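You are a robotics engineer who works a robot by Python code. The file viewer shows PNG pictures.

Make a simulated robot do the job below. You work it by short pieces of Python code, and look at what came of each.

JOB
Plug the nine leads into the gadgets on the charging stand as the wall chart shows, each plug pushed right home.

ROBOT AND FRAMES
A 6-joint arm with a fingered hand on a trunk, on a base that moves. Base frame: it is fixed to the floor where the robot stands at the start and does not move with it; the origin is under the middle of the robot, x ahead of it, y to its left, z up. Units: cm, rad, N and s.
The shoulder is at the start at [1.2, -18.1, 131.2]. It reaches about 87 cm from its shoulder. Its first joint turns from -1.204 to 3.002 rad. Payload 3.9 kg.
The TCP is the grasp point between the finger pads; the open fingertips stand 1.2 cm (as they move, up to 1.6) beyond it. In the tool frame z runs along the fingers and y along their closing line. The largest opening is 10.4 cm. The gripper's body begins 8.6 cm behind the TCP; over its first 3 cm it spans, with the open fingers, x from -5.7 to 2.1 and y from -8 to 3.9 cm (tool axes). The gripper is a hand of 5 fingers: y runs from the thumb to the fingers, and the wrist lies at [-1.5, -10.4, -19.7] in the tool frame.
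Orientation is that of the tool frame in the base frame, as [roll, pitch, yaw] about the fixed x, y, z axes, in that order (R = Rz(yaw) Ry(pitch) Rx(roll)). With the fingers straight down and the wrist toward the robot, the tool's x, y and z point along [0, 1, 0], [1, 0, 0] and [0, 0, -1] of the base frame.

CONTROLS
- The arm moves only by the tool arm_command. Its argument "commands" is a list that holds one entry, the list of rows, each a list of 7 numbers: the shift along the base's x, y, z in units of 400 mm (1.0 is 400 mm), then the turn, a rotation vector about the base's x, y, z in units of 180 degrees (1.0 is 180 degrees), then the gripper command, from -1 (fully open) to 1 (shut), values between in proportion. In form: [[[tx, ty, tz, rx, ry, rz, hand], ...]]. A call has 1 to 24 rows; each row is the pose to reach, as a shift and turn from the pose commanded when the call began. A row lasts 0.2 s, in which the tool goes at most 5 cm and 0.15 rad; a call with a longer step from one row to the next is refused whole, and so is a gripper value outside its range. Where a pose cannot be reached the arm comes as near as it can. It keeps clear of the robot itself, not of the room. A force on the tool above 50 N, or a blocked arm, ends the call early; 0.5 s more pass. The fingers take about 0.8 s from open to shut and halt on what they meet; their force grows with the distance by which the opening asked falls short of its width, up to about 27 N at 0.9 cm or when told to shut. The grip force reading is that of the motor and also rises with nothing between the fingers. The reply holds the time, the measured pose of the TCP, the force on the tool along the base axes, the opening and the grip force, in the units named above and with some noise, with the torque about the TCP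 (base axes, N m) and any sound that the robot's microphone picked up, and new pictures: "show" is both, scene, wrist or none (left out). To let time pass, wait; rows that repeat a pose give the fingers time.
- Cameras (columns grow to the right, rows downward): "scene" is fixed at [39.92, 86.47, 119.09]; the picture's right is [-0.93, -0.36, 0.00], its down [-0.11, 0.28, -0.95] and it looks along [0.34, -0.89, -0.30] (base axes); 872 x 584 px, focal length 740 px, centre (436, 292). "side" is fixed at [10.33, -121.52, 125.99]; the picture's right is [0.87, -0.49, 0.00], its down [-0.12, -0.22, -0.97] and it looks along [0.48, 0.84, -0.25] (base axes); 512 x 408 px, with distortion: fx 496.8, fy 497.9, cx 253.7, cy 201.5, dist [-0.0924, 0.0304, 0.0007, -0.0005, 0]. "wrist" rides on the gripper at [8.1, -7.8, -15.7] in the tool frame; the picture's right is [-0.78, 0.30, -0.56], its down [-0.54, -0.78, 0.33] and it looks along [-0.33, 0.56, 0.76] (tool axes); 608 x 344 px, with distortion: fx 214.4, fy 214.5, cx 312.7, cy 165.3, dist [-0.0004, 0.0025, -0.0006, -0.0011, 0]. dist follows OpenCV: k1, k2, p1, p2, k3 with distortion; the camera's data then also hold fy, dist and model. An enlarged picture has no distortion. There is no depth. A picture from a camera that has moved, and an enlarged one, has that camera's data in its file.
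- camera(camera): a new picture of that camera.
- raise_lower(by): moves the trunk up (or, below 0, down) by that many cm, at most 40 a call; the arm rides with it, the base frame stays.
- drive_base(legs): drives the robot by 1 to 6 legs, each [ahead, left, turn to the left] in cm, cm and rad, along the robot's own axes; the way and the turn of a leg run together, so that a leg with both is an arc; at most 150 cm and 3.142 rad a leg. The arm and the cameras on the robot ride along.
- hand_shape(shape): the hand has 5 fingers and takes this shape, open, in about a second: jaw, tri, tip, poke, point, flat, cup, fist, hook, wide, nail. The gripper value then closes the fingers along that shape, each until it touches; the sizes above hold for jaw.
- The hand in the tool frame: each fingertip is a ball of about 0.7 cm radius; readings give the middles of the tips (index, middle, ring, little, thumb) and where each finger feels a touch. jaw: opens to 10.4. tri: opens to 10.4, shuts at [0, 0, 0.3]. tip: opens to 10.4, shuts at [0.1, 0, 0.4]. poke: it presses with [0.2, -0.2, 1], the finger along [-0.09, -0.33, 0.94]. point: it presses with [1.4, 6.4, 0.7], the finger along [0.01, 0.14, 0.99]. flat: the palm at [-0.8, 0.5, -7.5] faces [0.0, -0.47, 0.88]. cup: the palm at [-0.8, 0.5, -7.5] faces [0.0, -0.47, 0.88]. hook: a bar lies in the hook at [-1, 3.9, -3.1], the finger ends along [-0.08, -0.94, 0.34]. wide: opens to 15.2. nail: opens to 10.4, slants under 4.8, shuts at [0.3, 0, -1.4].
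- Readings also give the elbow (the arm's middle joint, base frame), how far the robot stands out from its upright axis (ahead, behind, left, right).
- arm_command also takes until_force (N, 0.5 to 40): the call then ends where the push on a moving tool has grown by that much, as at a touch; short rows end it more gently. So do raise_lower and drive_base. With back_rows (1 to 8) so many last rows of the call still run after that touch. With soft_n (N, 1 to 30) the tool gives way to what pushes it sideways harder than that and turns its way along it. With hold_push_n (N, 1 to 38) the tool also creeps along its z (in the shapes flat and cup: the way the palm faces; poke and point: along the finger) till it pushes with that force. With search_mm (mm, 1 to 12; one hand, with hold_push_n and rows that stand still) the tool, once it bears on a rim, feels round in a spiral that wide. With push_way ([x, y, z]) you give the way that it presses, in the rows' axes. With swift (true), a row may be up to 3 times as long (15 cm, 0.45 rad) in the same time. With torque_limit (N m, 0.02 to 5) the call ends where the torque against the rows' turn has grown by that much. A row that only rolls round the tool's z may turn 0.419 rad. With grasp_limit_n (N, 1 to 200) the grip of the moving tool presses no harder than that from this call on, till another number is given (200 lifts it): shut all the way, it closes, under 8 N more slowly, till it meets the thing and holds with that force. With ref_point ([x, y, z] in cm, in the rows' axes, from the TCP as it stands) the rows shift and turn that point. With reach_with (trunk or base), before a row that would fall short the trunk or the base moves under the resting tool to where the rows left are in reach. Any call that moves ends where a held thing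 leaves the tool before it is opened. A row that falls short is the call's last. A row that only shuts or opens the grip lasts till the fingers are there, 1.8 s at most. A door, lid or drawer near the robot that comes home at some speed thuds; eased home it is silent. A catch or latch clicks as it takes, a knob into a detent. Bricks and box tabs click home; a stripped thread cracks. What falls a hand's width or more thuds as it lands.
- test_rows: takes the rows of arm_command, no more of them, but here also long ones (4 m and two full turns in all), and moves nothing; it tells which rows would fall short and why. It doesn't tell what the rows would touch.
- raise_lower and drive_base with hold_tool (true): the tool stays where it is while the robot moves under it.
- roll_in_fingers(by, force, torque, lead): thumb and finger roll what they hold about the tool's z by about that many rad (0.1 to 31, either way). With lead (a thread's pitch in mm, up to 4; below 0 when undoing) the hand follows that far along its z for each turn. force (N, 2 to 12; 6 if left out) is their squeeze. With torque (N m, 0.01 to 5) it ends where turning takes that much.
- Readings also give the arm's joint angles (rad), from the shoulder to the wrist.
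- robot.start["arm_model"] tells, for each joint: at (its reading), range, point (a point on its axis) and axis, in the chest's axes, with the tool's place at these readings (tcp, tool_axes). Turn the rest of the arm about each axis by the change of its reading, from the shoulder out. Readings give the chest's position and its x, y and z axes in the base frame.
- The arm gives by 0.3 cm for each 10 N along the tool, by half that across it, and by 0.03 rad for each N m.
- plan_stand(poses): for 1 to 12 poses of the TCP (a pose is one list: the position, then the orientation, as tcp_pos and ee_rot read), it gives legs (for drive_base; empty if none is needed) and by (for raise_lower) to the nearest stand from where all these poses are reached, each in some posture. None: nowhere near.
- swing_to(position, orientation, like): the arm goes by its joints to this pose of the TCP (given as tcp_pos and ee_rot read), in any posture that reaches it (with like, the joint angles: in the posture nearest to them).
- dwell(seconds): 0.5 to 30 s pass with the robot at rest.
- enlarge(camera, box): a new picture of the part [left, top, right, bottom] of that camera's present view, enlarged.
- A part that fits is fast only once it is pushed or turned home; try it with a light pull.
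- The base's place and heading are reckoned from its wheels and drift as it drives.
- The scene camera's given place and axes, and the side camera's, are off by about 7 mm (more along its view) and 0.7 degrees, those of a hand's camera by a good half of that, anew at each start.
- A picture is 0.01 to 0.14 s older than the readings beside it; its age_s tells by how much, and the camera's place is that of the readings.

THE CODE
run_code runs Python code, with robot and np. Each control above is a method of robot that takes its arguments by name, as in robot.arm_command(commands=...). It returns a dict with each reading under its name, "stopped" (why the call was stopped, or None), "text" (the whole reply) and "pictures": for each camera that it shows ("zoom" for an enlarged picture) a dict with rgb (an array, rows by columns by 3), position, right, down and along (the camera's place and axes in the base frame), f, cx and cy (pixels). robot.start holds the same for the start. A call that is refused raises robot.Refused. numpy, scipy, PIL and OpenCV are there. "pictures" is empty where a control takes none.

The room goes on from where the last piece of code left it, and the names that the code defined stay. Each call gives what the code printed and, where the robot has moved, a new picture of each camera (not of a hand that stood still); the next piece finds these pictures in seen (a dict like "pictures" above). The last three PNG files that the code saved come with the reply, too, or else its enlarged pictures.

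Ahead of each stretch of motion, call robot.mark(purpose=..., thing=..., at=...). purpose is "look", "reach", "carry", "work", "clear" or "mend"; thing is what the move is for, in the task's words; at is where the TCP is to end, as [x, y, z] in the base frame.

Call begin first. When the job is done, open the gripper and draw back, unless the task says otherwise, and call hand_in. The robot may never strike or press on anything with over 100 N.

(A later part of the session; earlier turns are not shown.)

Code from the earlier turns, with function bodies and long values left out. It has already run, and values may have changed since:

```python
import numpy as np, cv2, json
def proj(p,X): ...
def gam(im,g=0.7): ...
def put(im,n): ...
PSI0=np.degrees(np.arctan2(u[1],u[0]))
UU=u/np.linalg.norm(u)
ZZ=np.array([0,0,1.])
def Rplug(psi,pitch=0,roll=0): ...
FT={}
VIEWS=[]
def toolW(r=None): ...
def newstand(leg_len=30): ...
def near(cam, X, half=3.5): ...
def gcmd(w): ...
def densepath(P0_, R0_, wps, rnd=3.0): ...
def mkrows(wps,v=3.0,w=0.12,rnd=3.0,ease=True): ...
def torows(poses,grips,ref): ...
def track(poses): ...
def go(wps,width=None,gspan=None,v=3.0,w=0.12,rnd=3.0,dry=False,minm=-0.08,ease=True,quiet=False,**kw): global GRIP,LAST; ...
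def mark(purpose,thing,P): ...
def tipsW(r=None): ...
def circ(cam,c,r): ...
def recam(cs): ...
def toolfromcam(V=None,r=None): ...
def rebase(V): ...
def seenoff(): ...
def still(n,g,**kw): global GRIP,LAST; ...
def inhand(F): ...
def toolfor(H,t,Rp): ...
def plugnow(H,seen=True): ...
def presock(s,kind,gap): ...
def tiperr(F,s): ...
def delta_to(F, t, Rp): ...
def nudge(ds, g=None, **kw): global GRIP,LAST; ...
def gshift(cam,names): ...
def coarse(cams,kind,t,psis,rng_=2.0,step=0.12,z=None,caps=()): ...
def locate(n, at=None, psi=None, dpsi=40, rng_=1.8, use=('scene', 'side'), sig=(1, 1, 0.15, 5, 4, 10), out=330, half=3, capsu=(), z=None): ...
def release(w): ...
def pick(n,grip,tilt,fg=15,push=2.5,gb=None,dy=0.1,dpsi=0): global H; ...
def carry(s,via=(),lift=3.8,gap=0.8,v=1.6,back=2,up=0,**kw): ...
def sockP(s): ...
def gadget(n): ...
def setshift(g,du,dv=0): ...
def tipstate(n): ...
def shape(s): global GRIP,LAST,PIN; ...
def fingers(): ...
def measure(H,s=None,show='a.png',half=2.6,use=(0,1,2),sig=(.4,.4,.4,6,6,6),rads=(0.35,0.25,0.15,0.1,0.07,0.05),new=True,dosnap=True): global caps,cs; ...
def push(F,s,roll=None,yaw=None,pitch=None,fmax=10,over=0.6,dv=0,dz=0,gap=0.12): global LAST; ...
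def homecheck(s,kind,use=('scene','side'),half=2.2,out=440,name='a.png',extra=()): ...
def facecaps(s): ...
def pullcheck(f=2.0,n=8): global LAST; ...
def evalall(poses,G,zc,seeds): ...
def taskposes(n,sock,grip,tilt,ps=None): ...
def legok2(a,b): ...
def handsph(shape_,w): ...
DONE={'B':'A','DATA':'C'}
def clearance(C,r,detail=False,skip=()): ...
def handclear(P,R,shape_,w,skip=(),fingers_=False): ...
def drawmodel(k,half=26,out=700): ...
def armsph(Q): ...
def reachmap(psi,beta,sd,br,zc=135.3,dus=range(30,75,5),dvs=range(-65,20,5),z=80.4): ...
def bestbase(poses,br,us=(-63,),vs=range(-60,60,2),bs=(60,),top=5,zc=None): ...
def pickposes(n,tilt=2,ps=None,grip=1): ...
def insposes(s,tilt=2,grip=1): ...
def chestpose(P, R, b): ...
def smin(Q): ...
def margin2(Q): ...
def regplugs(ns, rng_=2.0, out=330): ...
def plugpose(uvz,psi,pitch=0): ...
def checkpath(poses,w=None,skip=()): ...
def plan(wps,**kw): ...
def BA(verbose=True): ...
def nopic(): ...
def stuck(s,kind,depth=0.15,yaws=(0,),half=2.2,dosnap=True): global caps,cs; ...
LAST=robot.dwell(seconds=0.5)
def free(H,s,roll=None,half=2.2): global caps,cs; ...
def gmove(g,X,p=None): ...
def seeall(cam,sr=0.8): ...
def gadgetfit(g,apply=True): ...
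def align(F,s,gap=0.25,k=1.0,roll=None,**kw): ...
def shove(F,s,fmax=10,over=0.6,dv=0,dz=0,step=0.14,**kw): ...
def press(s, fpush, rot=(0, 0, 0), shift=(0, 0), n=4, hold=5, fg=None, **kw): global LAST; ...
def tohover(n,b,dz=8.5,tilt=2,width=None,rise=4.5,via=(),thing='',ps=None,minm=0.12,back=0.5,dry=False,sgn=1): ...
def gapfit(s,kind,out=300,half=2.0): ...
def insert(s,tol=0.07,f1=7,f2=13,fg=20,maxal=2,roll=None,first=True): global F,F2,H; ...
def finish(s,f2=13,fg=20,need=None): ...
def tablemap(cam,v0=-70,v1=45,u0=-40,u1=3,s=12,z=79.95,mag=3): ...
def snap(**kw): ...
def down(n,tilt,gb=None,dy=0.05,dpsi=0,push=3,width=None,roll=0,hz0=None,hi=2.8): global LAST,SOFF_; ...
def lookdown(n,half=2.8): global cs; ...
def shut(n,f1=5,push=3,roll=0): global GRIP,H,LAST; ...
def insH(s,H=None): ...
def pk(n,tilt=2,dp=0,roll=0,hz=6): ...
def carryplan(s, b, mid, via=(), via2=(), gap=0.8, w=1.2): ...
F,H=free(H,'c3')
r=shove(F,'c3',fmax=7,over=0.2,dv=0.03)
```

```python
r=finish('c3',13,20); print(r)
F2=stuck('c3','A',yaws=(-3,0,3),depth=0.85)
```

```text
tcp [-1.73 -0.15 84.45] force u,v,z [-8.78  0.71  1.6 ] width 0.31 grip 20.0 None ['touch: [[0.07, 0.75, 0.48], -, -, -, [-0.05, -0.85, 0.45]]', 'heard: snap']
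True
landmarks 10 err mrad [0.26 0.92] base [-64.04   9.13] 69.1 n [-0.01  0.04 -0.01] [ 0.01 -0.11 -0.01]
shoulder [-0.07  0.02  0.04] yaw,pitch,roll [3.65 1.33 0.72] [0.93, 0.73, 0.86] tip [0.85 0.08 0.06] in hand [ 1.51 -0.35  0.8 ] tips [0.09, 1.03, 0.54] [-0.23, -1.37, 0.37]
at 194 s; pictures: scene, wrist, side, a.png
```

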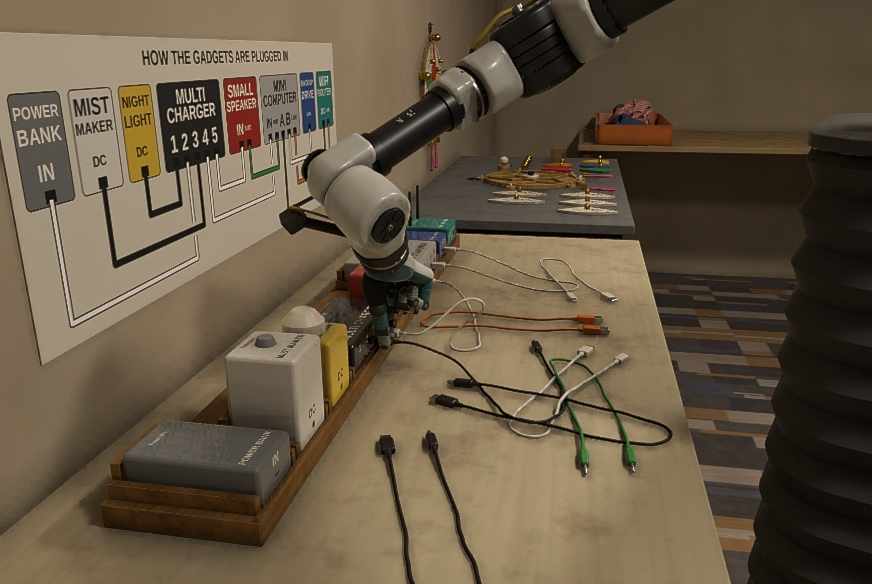

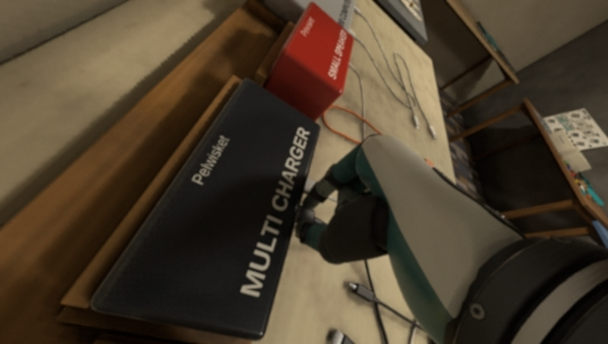

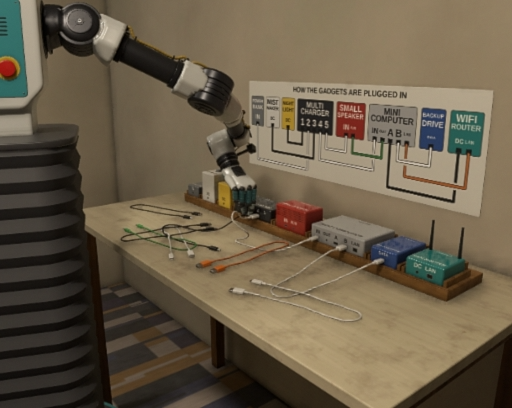

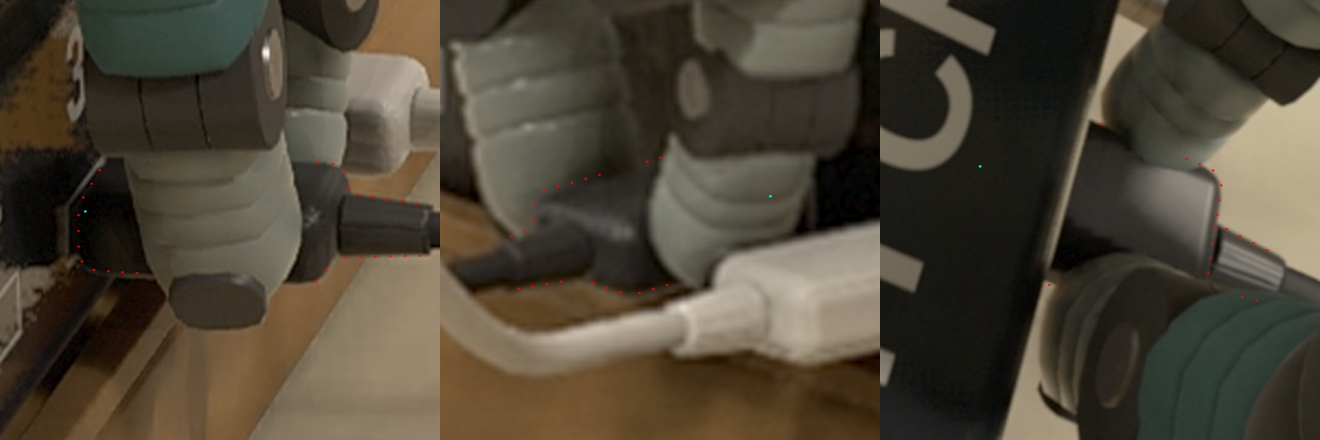

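```python
pullcheck(2.0,9)
def release2(w,dy=None):
    T=np.array(LAST['fingertips']); R=toolW()[1]
    if dy is None: dy=(T[0,1]+T[4,1])/2+0.04
    nudge([R[:,1]*dy*a for a in(0.3,0.8,1,1)],g=gcmd(w)); print('tips',LAST['fingertips'][0],LAST['fingertips'][4])
gadgetfit('chg'); F2=stuck('c3','A',depth=0.85)
```

```text
pull: came back 0.44 force u 1.4 None ['mean force: [-0.26, 1.56, -0.05]']
chg shift [-0.06 -0.09] deg -0.0 seen [5, 6] res 3.4
landmarks 10 err mrad [0.28 0.96] base [-63.97   9.34] 69.1 n [ 0.05 -0.05 -0.08] [ 0.01 -0.13 -0.02]
shoulder [-0.07  0.12  0.05] yaw,pitch,roll [-2.9   1.89 -0.  ] [1.0, 0.64, 0.89] tip [0.85 0.07 0.08] in hand [ 1.85 -0.23  0.82] tips [0.09, 1.03, 0.54] [0.26, -1.47, 0.48]
at 196 s; pictures: scene, wrist, side, a.png
```

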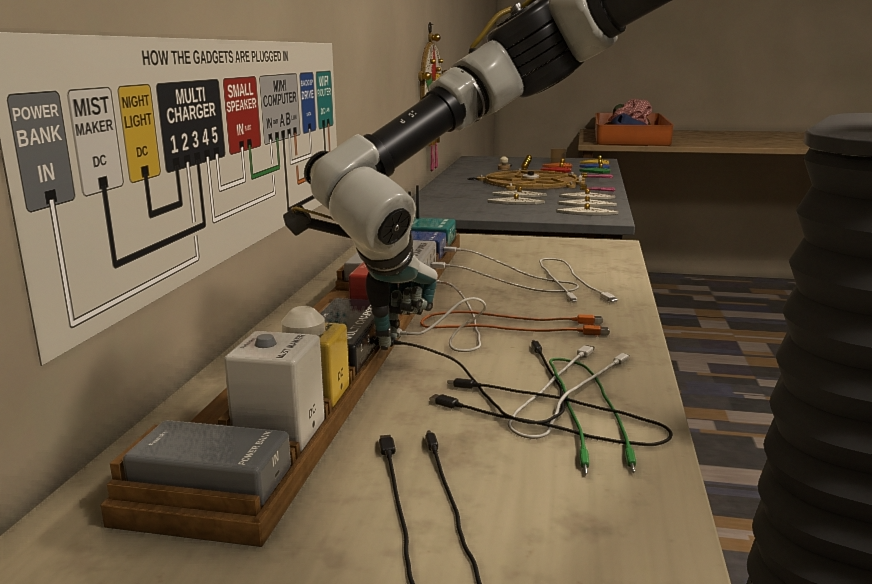

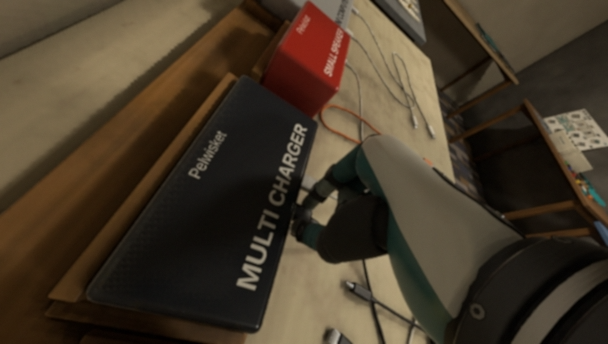

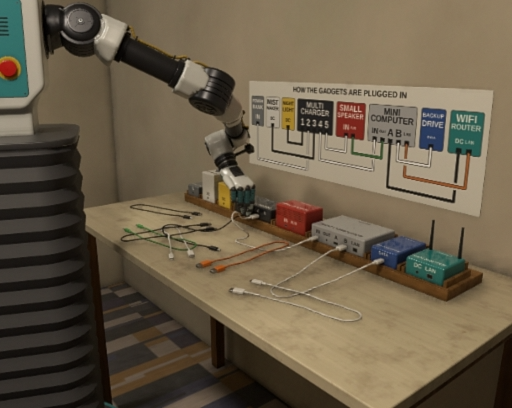

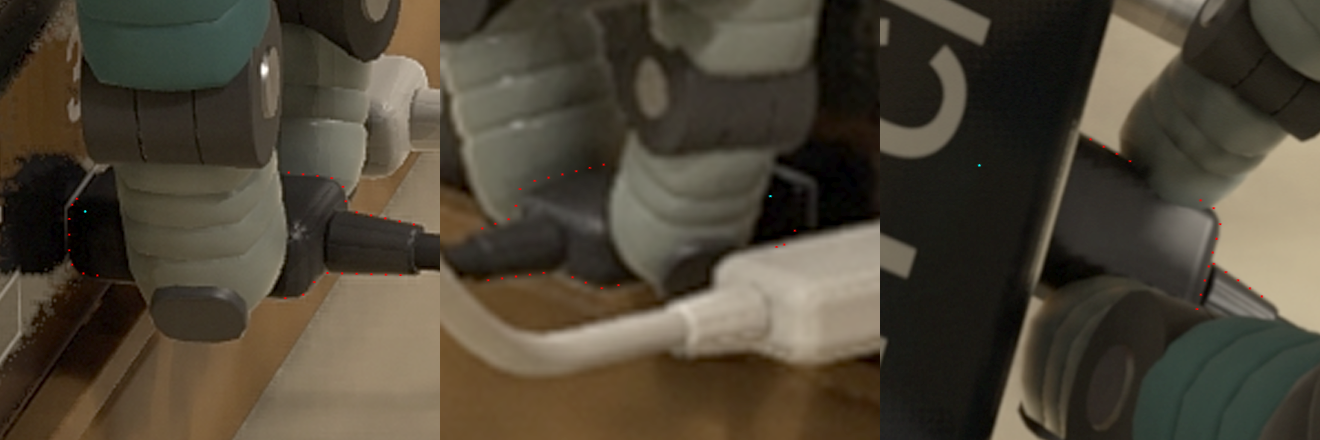

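```python
mark('clear','let go of the plug in charger 3',toolW()[0]+ZZ*4)
release2(1.9); DONE['c3']='A'
ims=locate('k1A',dpsi=10,rng_=0.8)+locate('k1B',dpsi=10,rng_=0.8); put(np.hstack(ims),'a.png')
o=bestbase(pk('k1A',10,8,2),'B',us=(-63,-65,-67,-69),vs=range(10,36,2),bs=(60,69,78,87),top=12)
```

```text
tcp [-2.22  0.23 84.35] force u,v,z [0.41 0.05 0.5 ] width 1.91 grip 0.0 None []
tips [-0.01, 1.73, 0.42] [0.0, -1.83, 0.35]
k1A [-6.39 19.37 80.11] [-69.17  -0.23  -0.18] [0.99, 0.85] 20.8
k1B [-10.91  17.69  80.16] [-68.97  -0.1    0.67] [0.86, 0.9] 20.5
   [-63.  16.  87.] 0.4 [-0.68  1.27  1.06 -1.36  1.47  0.38] [-0.35  1.03  0.83 -1.73  1.58  0.28]
   [-65.  26.  78.] 0.4 [-0.65  1.27  1.03 -1.47  1.5   0.24] [-0.33  1.04  0.8  -1.83  1.59  0.14]
   [-63.  14.  87.] 0.38 [-0.54  1.21  1.03 -1.48  1.56  0.4 ] [-0.26  1.01  0.79 -1.8   1.62  0.29]
   [-65.  24.  78.] 0.37 [-0.53  1.22  1.01 -1.57  1.58  0.27] [-0.25  1.02  0.78 -1.89  1.63  0.15]
   [-63.  22.  78.] 0.36 [-0.5   1.21  1.09 -1.59  1.59  0.35] [-0.26  1.    0.88 -1.89  1.64  0.24]
   [-63.  12.  87.] 0.34 [-0.4   1.17  0.99 -1.59  1.64  0.41] [-0.16  0.98  0.75 -1.88  1.66  0.29]
   [-65.  18.  87.] 0.34 [-0.72  1.28  0.99 -1.33  1.46  0.29] [-0.35  1.04  0.74 -1.72  1.57  0.19]
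   [-65.  22.  78.] 0.34 [-0.41  1.18  0.99 -1.67  1.65  0.28] [-0.17  0.99  0.76 -1.96  1.66  0.16]
   [-63.  20.  78.] 0.32 [-0.38  1.16  1.07 -1.69  1.66  0.37] [-0.17  0.97  0.85 -1.96  1.68  0.25]
   [-65.  16.  87.] 0.3 [-0.58  1.23  0.96 -1.45  1.55  0.32] [-0.26  1.02  0.7  -1.79  1.61  0.2 ]
   [-63.  10.  87.] 0.29 [-0.28  1.12  0.94 -1.69  1.71  0.42] [-0.06  0.95  0.7  -1.95  1.69  0.28]
   [-65.  20.  78.] 0.29 [-0.29  1.13  0.97 -1.76  1.71  0.3 ] [-0.08  0.97  0.73 -2.02  1.69  0.16]
at 198 s; pictures: scene, wrist, side, a.png
```

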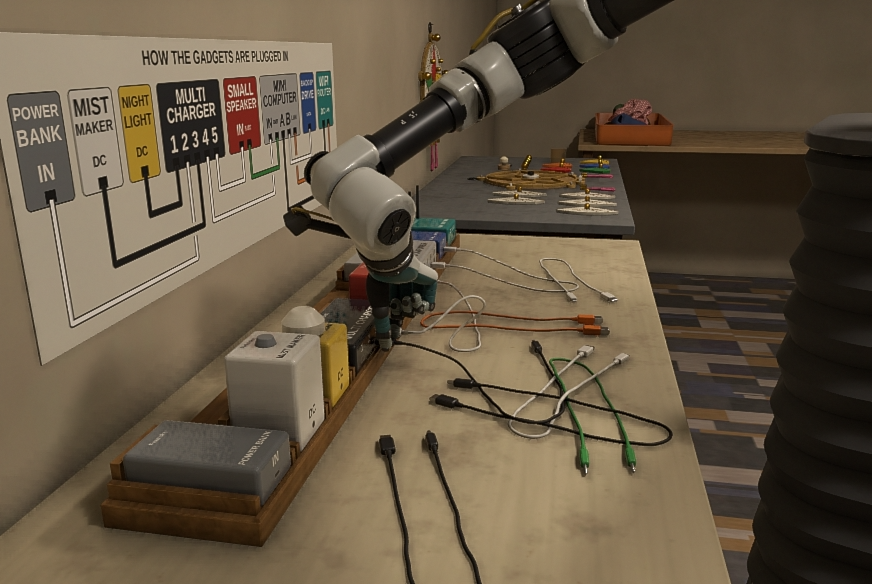

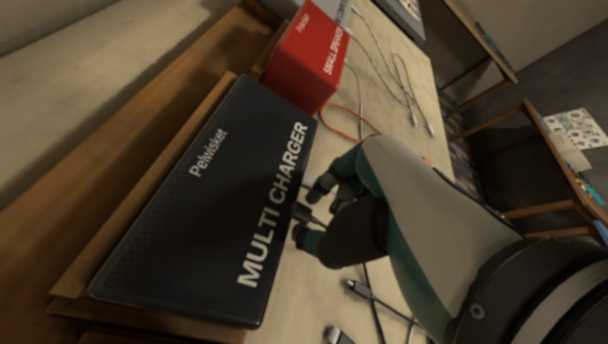

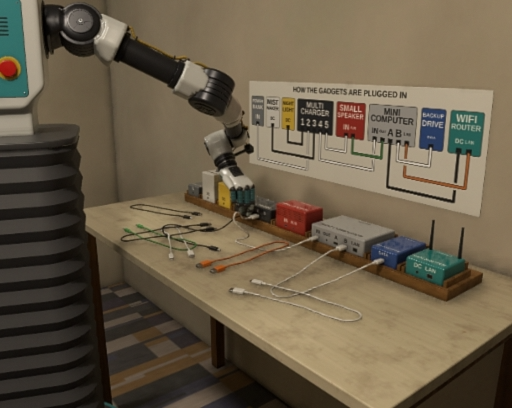

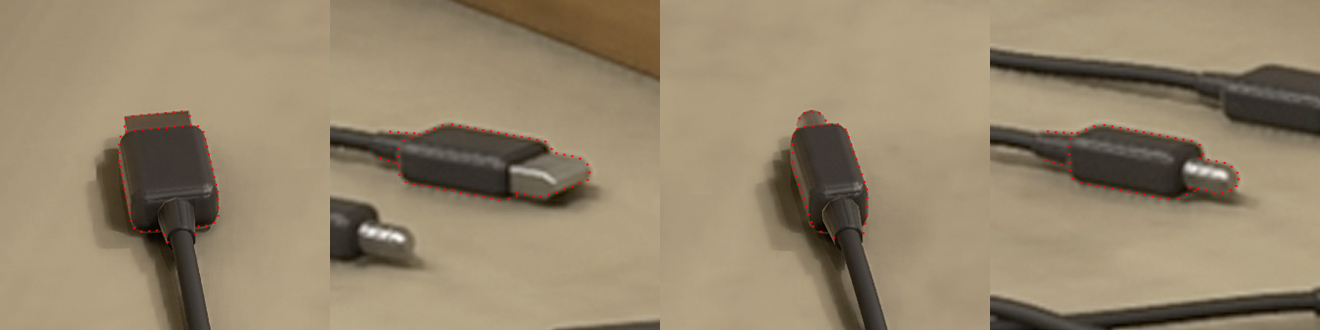

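```python
tohover('k1A',(-63.5,16,86),dz=8.0,tilt=10,width=2.7,thing='black lead: USB-A plug (for computer A)',ps=-61,dry=True)
tohover('k1A',(-63.5,16,86),dz=8.0,tilt=10,width=2.7,thing='black lead: USB-A plug (for computer A)',ps=-61)
snap(); gadgetfit('chg')
ims=gapfit('c3','A')+gapfit('c4','A'); put(np.hstack(ims),'a.png')
```

```text
hover offsets 0 0 0
   rows 15 margin 0.27 at 7 arm clear 7.3 hand clear (0.25, 16, [0.0, 2.0, 0.4]) at 0 end q [-0.66  1.31  1.06 -1.35  1.55  0.38]
hover offsets 0 0 0
   rows 15 margin 0.27 at 7 arm clear 7.3 hand clear (0.25, 16, [0.0, 2.0, 0.4]) at 0 end q [-0.66  1.31  1.06 -1.35  1.55  0.38]
   off target [-0.   -0.1   0.03] [0.1  0.29 0.22]
{'clock': 203.4, 'stopped': None, 'tcp_pos': [71.16, 22.24, 88.83], 'ft_force': [0.5, 0.2, -0.6], 'moment': [-0.02, -0.04, -0.01], 'gripper_width': 2.52, 'finger_force': 0.0, 'joint angles': [-0.707, 1.335, 0.0, 1.087, -1.304, 1.518, 0.38]} tips [0.05, 2.03, 0.46] [-0.01, -2.12, 0.29]
base [-63.45  16.13] 85.6
landmarks 3 err mrad [0.09 0.1 ] base [-63.11  16.24] 85.9 n [ 0.01 -0.01 -0.02] [ 0.03 -0.02  0.02]
chg shift [-0.11 -0.08] deg 0.06 seen [3, 12] res 1.0
c3 shoulder [-0.04  0.03  0.06] [-2.85  3.28  0.46] [0.69, 0.73]
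c4 shoulder [-0.11  0.03 -0.02] [ 2.86 -0.32  2.25] [0.48, 0.81]
at 203 s; pictures: scene, wrist, side, a.png
```

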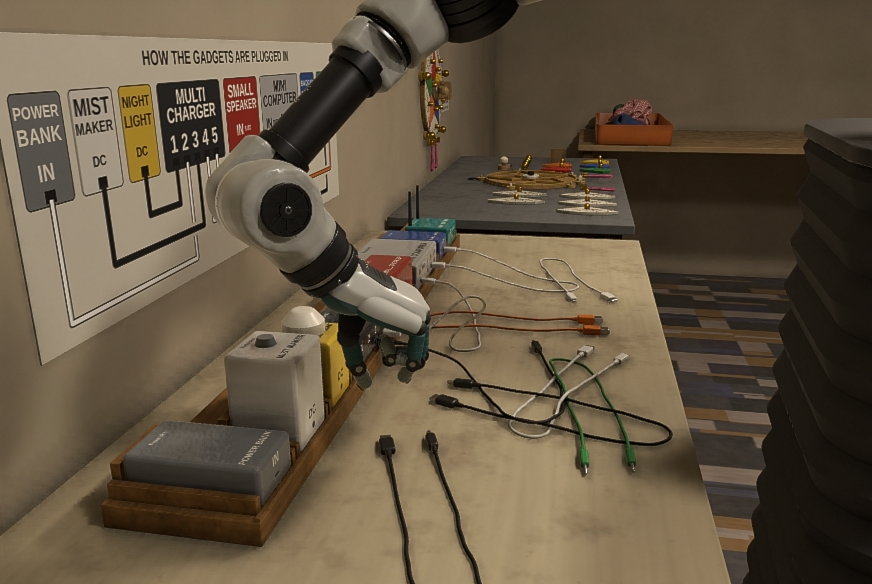

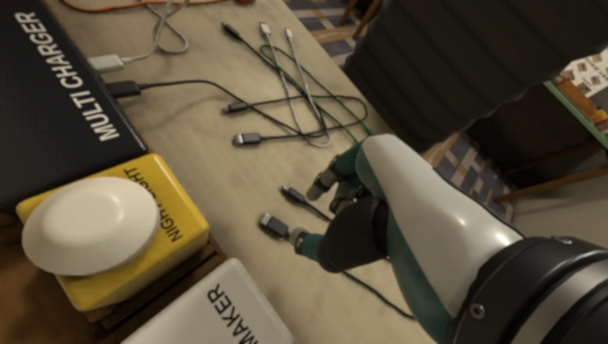

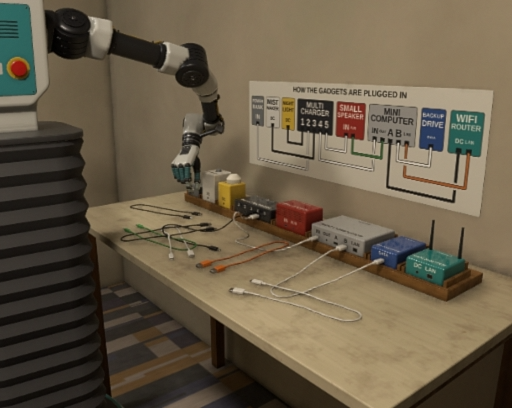

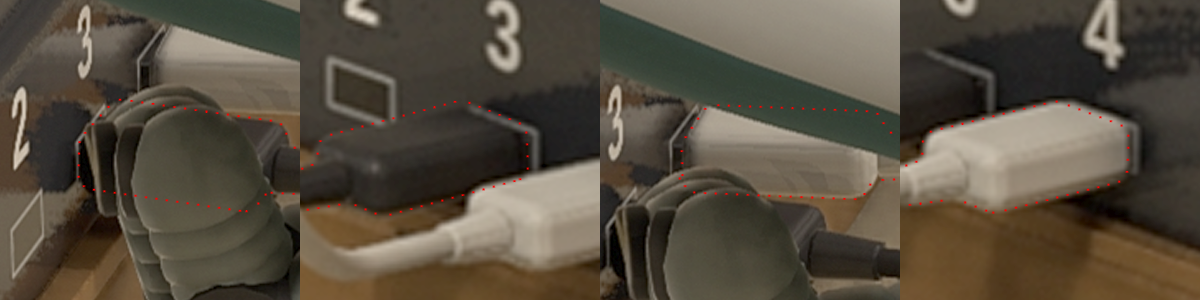

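```python
VIEWS.pop(); ims=locate('k2A',dpsi=15,rng_=1.5)+locate('k2B',dpsi=15,rng_=1.5)
ims2=regplugs(['k1A','k1B','k2A','k2B'],rng_=1.0); put(np.vstack([np.hstack(ims),np.hstack(ims2)]),'a.png')
def handover(cam,P,R,w,ctr,half=12,sh='tip',name='b.png'):
    c=near(cam,ctr,half); im=np.ascontiguousarray(gam(c['rgb'],0.7)); S=handsph(sh,w)
    for s in S:
        X=R@s[:3]+P; uv=proj(c,circ(c,X,s[3]))
        for p in uv: cv2.circle(im,(int(p[0]),int(p[1])),1,(255,0,0),-1)
    return cv2.resize(im,(700,700),interpolation=cv2.INTER_AREA)
P,R=toolfromcam(); put(np.hstack([handover(k,P,R,2.5,P+ZZ*8+UU*3,15) for k in('scene','side')]),'b.png')
```

```text
k2A [-10.03   8.49  80.09] [-21.89  -0.17   0.51] [0.98, 0.94] 21.6
k2B [-11.22   3.69  80.16] [-10.05  -3.4    1.15] [0.97, 0.63] 18.5
  wrist sees k1A off [ 0.04 -0.    0.  ] -0.3 [0.92]
  wrist sees k1B off [0.67 0.39 0.  ] -0.7 [0.46]
  wrist sees k2A off [0.09 0.04 0.  ] -2.7 [0.73]
  wrist sees k2B off [ 0.09  0.04 -0.  ] -3.4 [0.71]
  stand [-1.33 -0.81 -0.35] 0.23 base [-63.14  16.01] 86.1
at 203 s; pictures: a.png, b.png
```

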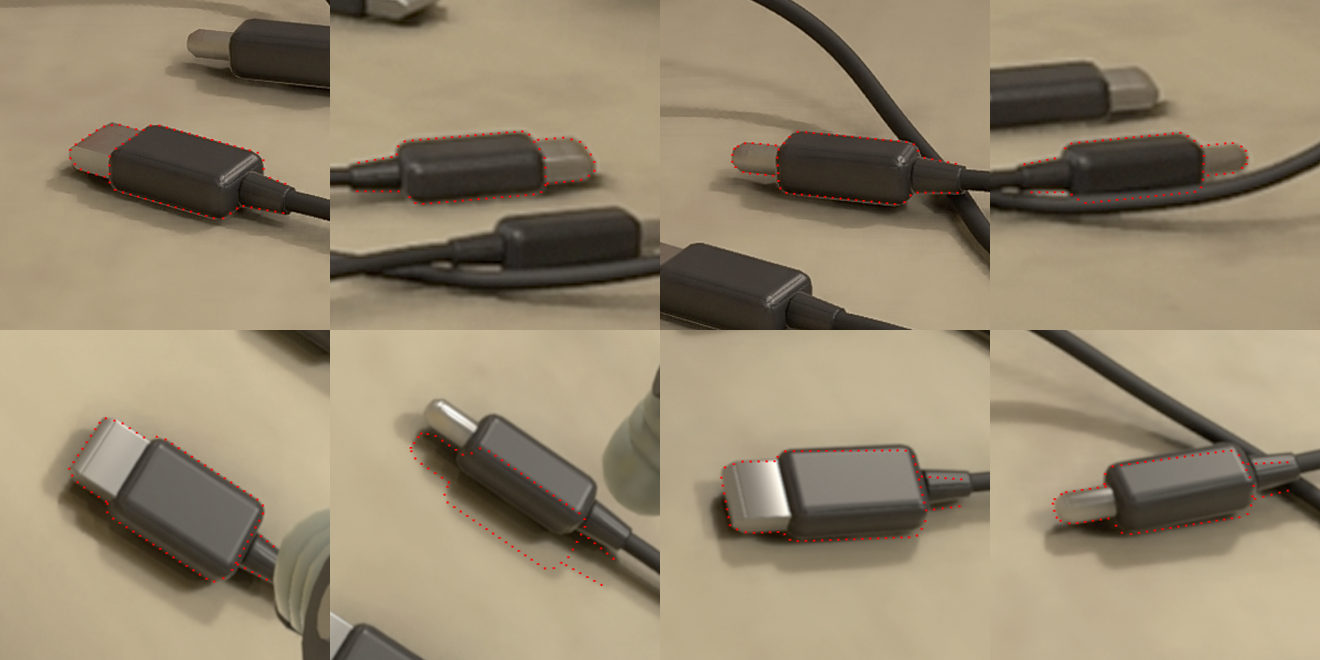

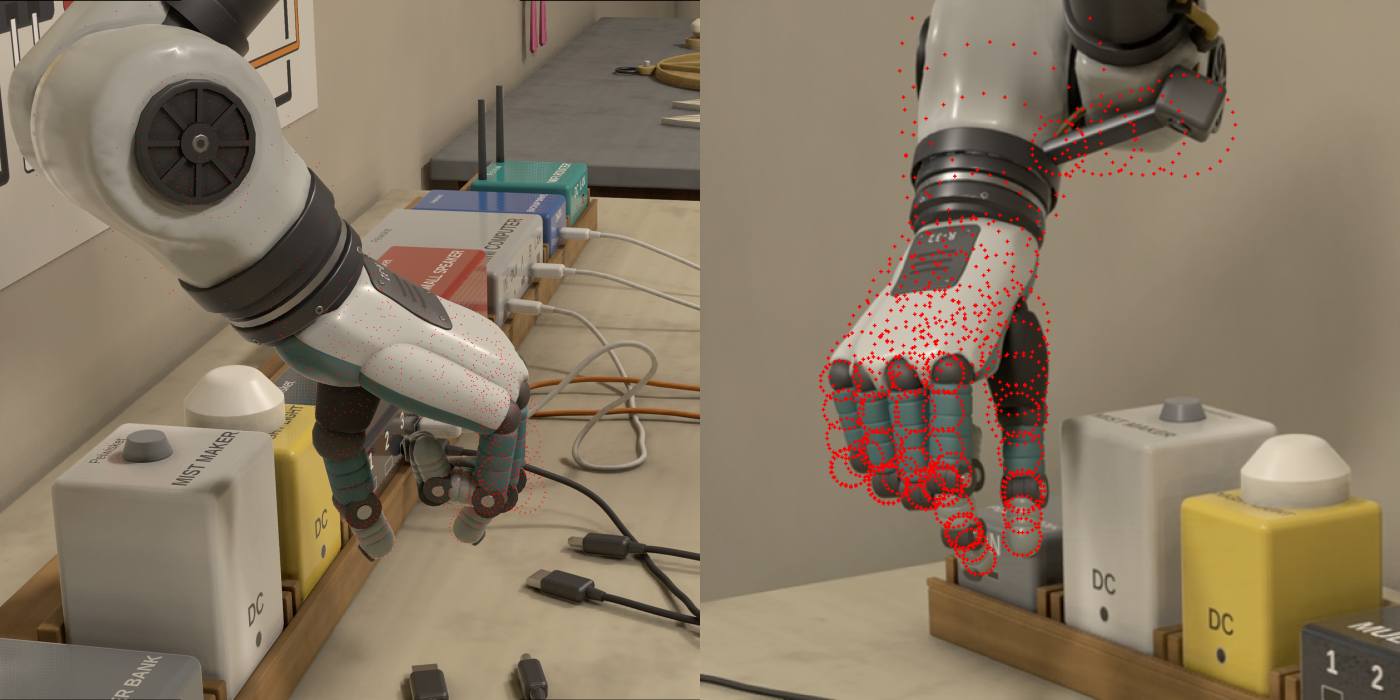

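```python
_hs0=handsph
def handsph(shape_,w):
    S=_hs0(shape_,w); ax=np.array([0,0.6,0.8]); e1=np.array([1.,0,0]); e2=np.cross(ax,e1); c0=np.array([-1.5,-10.4,-19.7]); X=[]
    for s,r in((3.8,4.1),(5.3,4.1),(7.5,3.5),(8.5,3.1)):
        for a in np.arange(0,6.28,0.4): X.append([*(c0+ax*s+(e1*np.cos(a)+e2*np.sin(a))*(r-0.5)),0.5])
    return np.vstack([S,X])
for tilt in(8,12,16):
    for dp in(0,6,12):
        print(tilt,dp,[handclear(*pk('k1A',tilt,dp,roll)[1],'tip',2.6) for roll in(0,3)])
nopic()
```

```text
8 0 [(-0.06, 1, [-1.2, -8.3, -11.9]), (0.66, 1, [-1.2, -8.3, -11.9])]
8 6 [(0.46, 1, [-0.1, -8.0, -12.1]), (1.16, 1, [-0.1, -8.0, -12.1])]
8 12 [(0.93, 1, [-0.1, -8.0, -12.1]), (1.61, 1, [-0.1, -8.0, -12.1])]
12 0 [(0.2, 1, [-0.1, -8.0, -12.1]), (0.82, 1, [-1.2, -8.3, -11.9])]
12 6 [(0.68, 1, [-0.1, -8.0, -12.1]), (1.38, 1, [-0.1, -8.0, -12.1])]
12 12 [(1.42, 1, [-0.1, -8.0, -12.1]), (1.97, 1, [-0.1, -8.0, -12.1])]
16 0 [(0.35, 1, [-0.1, -8.0, -12.1]), (1.03, 1, [-0.1, -8.0, -12.1])]
16 6 [(1.19, 1, [-0.1, -8.0, -12.1]), (1.7, 1, [-0.1, -8.0, -12.1])]
16 12 [(2.02, 1, [0.8, -7.4, -12.6]), (2.21, -1, [0.1, 3.4, -2.1])]
at 203 s; pictures: z.png
```

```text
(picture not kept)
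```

```python
for tilt in(12,16):
    print(tilt); o=bestbase(insposes('A',tilt),'B',us=(-63,-66),vs=range(-50,-10,2),bs=(69,86),top=4)
P,R=pk('k1A',16,6,0)[1]; plan([(P+ZZ*2.8,R),(P,R)],w=2.6); nopic()
```

```text
12
   [-63. -26.  69.] 0.47 [-0.54  1.21  1.48 -2.31  1.53 -0.26] [-0.61  1.34  1.47 -2.17  1.47 -0.25]
   [-66. -24.  69.] 0.44 [-0.57  1.25  1.38 -2.26  1.44 -0.33] [-0.65  1.38  1.36 -2.12  1.38 -0.33]
   [-66. -26.  69.] 0.43 [-0.47  1.19  1.38 -2.34  1.52 -0.36] [-0.51  1.3   1.36 -2.22  1.49 -0.37]
   [-66. -42.  86.] 0.42 [-0.43  1.17  1.24 -2.21  1.58 -0.24] [-0.5   1.28  1.23 -2.09  1.54 -0.26]
16
   [-66. -24.  69.] 0.45 [-0.59  1.24  1.42 -2.33  1.44 -0.24] [-0.67  1.38  1.41 -2.18  1.37 -0.23]
   [-66. -40.  86.] 0.44 [-0.55  1.22  1.31 -2.19  1.51 -0.12] [-0.66  1.36  1.3  -2.03  1.44 -0.12]
   [-63. -26.  69.] 0.42 [-0.56  1.2   1.53 -2.38  1.54 -0.18] [-0.62  1.34  1.52 -2.24  1.47 -0.16]
   [-66. -42.  86.] 0.41 [-0.44  1.17  1.29 -2.27  1.59 -0.16] [-0.51  1.28  1.28 -2.14  1.54 -0.17]
   rows 6 margin 0.29 at 3 arm clear 2.1 hand clear (1.19, 1, [-0.1, -8.0, -12.1]) at 5 end q [-0.2   0.99  0.75 -1.92  1.71  0.35]
at 203 s; pictures: z.png
```

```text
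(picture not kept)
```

```python
tz=down('k1A',16,dpsi=6,push=4,roll=-0.5)
lookdown('k1A')
```

```text
rows 6 margin 0.27 at 3 arm clear 2.1 hand clear (1.04, 1, [-0.1, -8.0, -12.1]) at 5 end q [-0.18  0.98  0.74 -1.93  1.72  0.33]
   off target [-0.07 -0.08  0.08] [0.04 0.06 0.21]
   press [-0.6, -0.4, 2.7] tips over table [0.89 1.01] touch [None, None, None, None, [-0.59, -2.17, 1.04]] width 2.65
few landmarks []
   tips along, across, over table [-1.34 -1.8   0.82 -1.91  2.31  0.94]
at 207 s; pictures: scene, wrist, side, a.png
```

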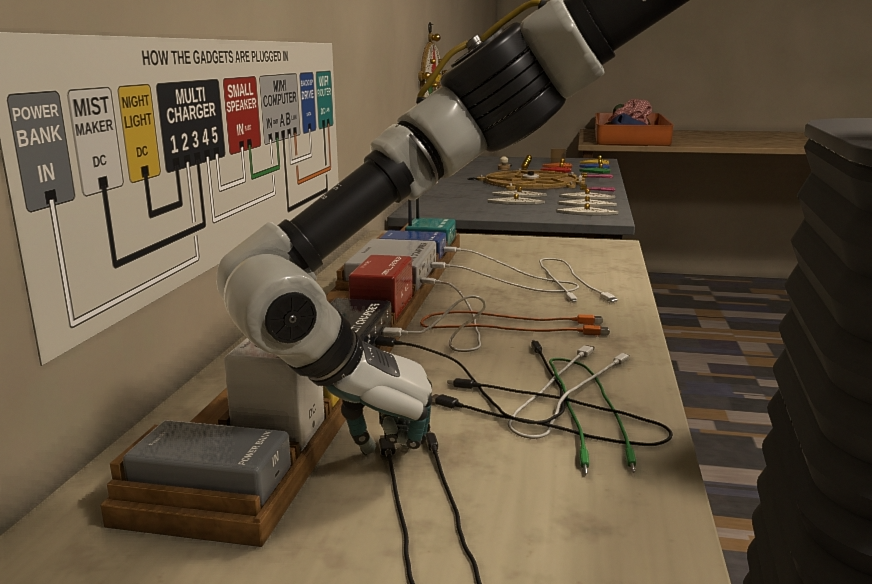

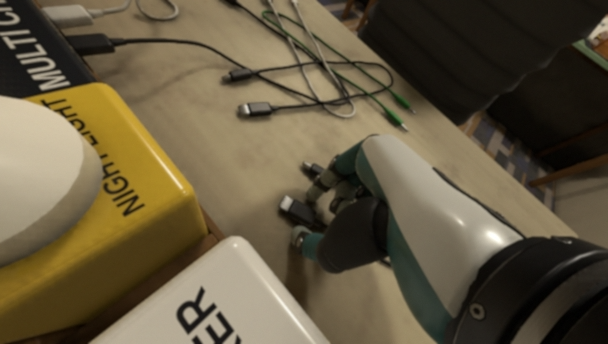

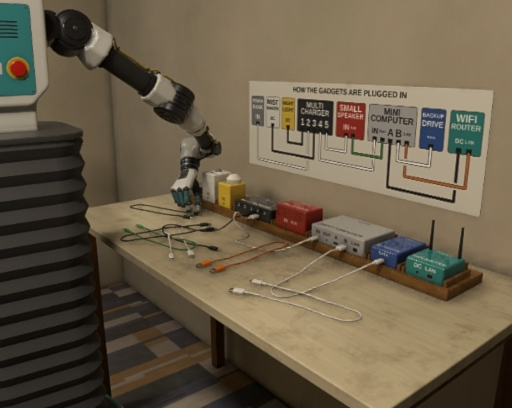

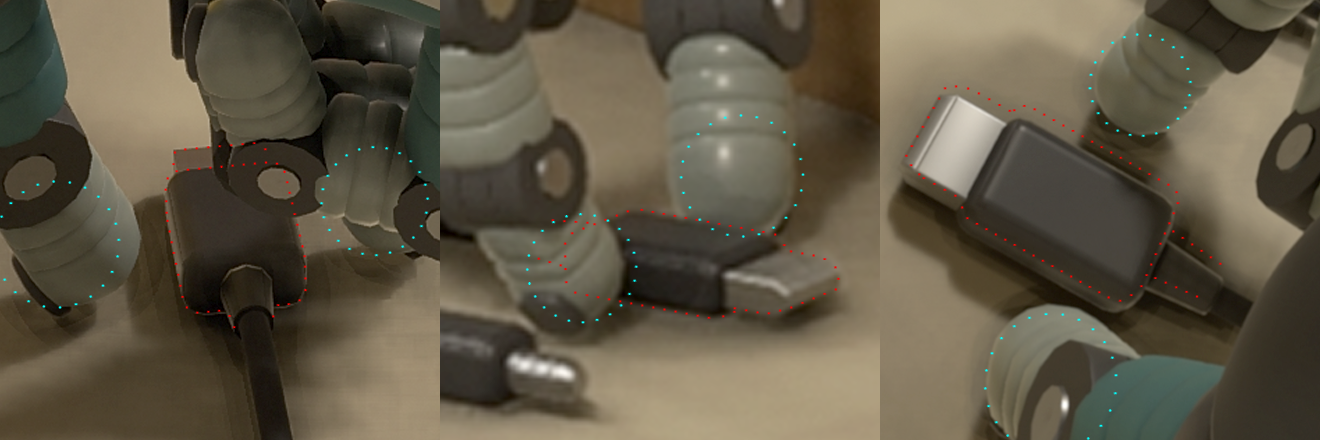

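```python
shut('k1A',f1=8,push=5)
ims=locate('k1A',dpsi=10,rng_=0.4,capsu=fingers()); lookdown('k1A')
```

```text
shut: width 1.14 tips [0.19 0.98 0.4 ] [-0.04 -1.59  0.35] over table [0.83 0.8 ] touch [[0.2, 0.63, 0.43], None, None, None, [-0.17, -1.28, 0.53]] in hand [ 1.51 -0.27  1.18]
k1A [-5.92 19.5  80.13] [-63.76  -0.48  -1.28] [0.69, 0.83] 8.5
few landmarks []
   tips along, across, over table [-1.47 -1.01  0.88 -1.75  1.56  0.85]
at 209 s; pictures: scene, wrist, side, a.png
```

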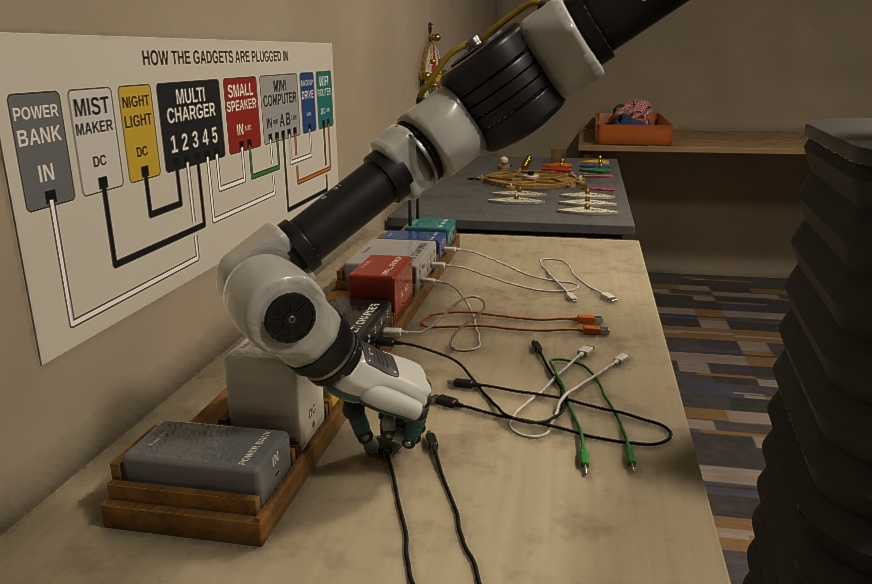

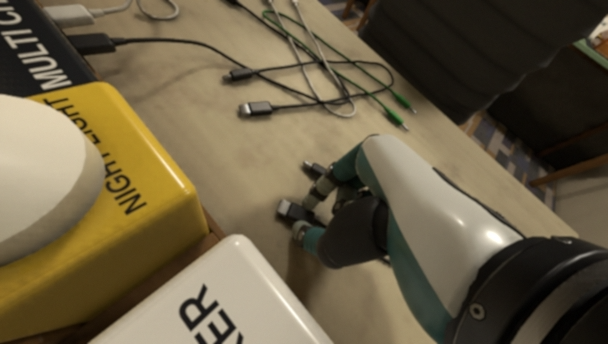

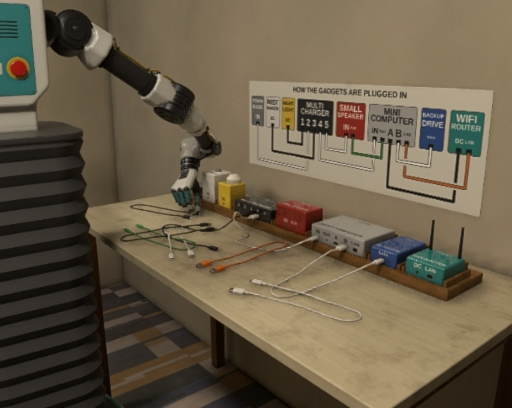

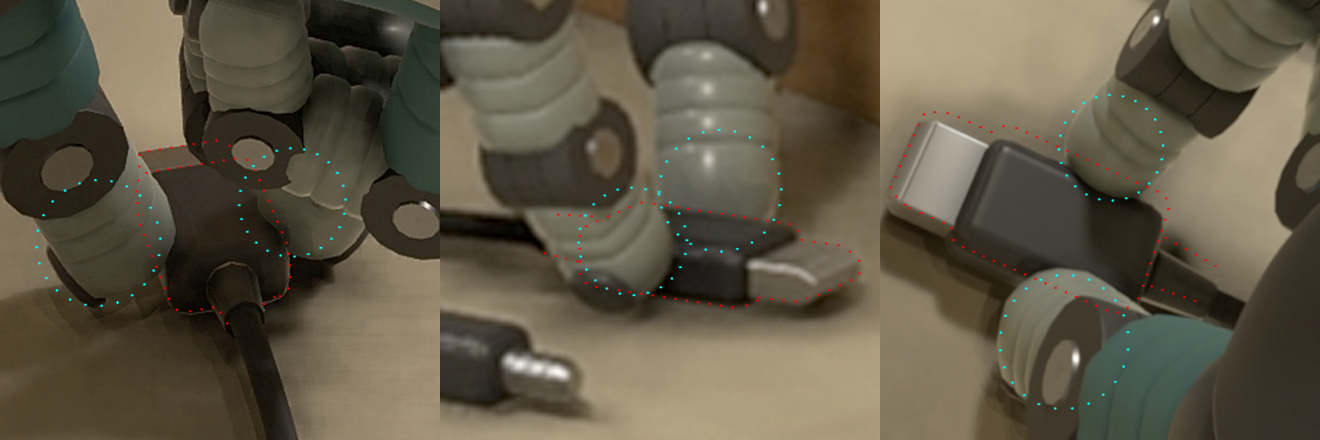

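```python
mark('carry','black lead: USB-A plug to computer A',toolfor(H,presock('A','A',0.8),Rplug(PSI0))[0])
H['R']=toolW()[1].T@FT['k1A']['R']
nudge([ZZ*z-UU*u for z,u in((0.3,0),(0.8,0),(1.5,0.1),(2.4,0.3),(3.3,0.6),(4,0.8))],grasp_limit_n=11)
F,H=measure(H)
print(LAST['fingertips'][0],LAST['fingertips'][4],LAST['gripper_width'],LAST['finger_force'])
```

```text
tcp [-7.67 20.94 84.59] force u,v,z [ 0.33 -0.64 -0.5 ] width 0.99 grip 4.7 None ['touch: [[0.11, 0.56, 0.49], -, -, -, [0.02, -1.02, 0.35]]']
few landmarks ['t_chg0']
plug [-6.72 19.43 83.85] yaw,pitch,roll [-65.44   0.67  -0.96] q [0.45, 0.72, 0.9] | in hand [ 1.5  -0.06  1.29] moved [-0.02  0.21  0.11] [ 0.38 -1.15 -1.84]
[0.11, 1.09, 0.38] [-0.04, -1.59, 0.35] 0.99 4.7
at 210 s; pictures: scene, wrist, side, a.png
```

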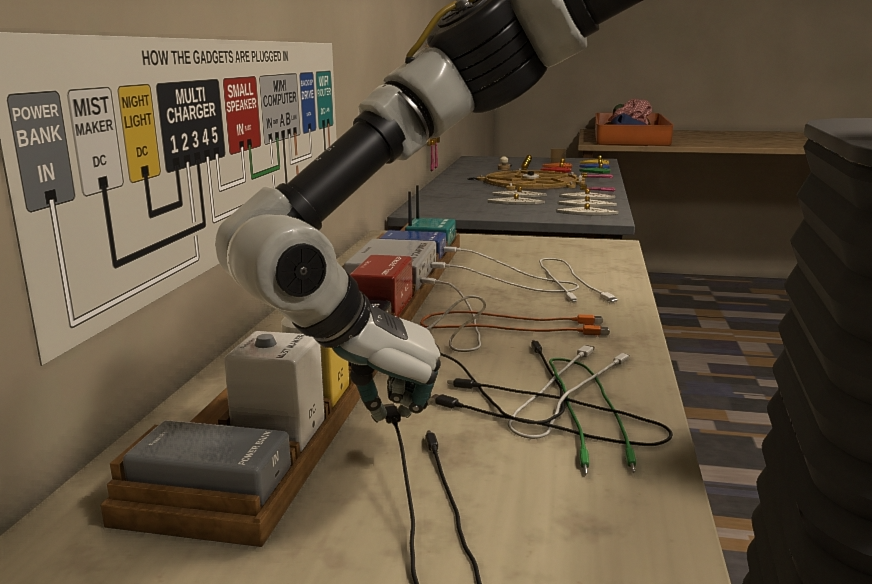

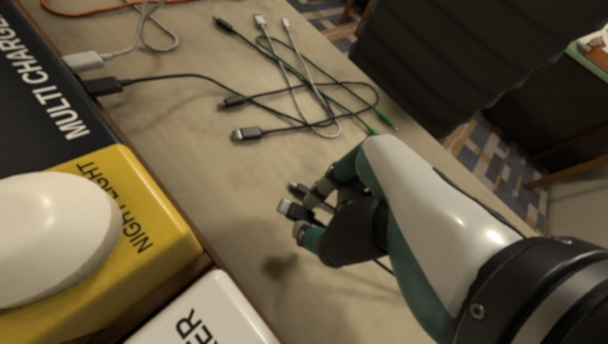

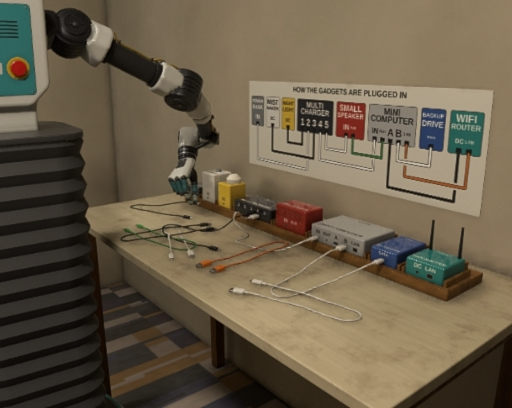

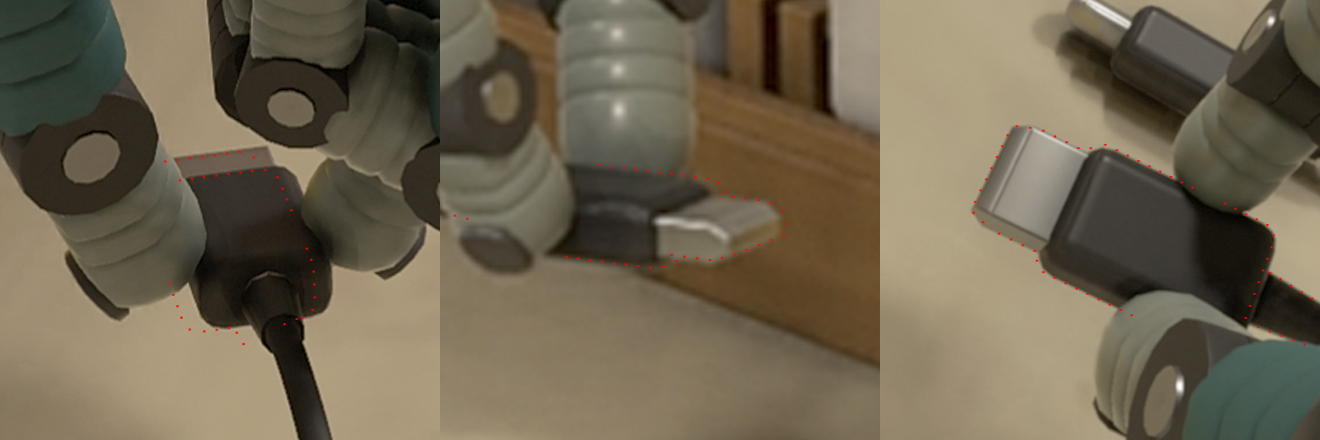

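```python
still(2,1.0,grasp_limit_n=12); print(LAST['text'])
F,_=measure(H,use=(0,1))
```

```text
{'clock': 210.7, 'stopped': None, 'tcp_pos': [70.31, 21.92, 84.92], 'ft_force': [-0.3, -0.2, -0.2], 'moment': [-0.04, -0.01, 0.04], 'gripper_width': 0.99, 'finger_force': 6.0, 'joint angles': [-0.387, 1.112, 0.0, 0.97, -1.7, 1.698, 0.471]} tips [0.11, 1.09, 0.38] [-0.04, -1.59, 0.35]
    ['mean force: [-0.36, -0.25, -0.1]', 'touch: [[0.11, 0.6, 0.36], -, -, -, [0.02, -0.95, 0.4]]', "joints allow a turn about the tool's z of: [0.873, -2.793]"]
clock: 210.7
tcp_pos: [70.31, 21.92, 84.92]
ee_rot: [3.132, -0.279, -0.978]
ft_force: [-0.3, -0.2, -0.2]
mean force: [-0.36, -0.25, -0.1]
moment: [-0.04, -0.01, 0.04]
gripper_width: 0.99
finger_force: 6.0
shape: tip
fingertips: [[0.11, 1.09, 0.38], [-0.79, -0.24, -5.77], [-2.47, -0.52, -6.4], [-3.69, -0.6, -6.95], [-0.04, -1.59, 0.35]]
touch: [[0.11, 0.6, 0.36], -, -, -, [0.02, -0.95, 0.4]]
joint angles: [-0.387, 1.112, 0.0, 0.97, -1.7, 1.698, 0.471]
elbow: [63.21, 10.95, 120.81]
joints allow a turn about the tool's z of: [0.873, -2.793]
trunk travel left (down, up): [-45.6, 0.1]
robot x, y, heading: [15.79, 10.52, 1.62]
stands out: [28.4, 31.0, 29.7, 71.2]
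chest position: [16.13, 7.25, 135.14]
chest axes: [[-0.049, 0.9988, 0.0007], [-0.9988, -0.049, 0.0045], [0.0045, -0.0004, 1.0]]
few landmarks ['t_chg0']
plug [-6.86 19.33 83.9 ] yaw,pitch,roll [-65.13   0.58  -0.9 ] q [0.83, 0.75] | in hand [1.56 0.13 1.24] moved [ 0.06  0.19 -0.05] [0.15 0.05 0.34]
at 211 s; pictures: scene, wrist, side, a.png
```

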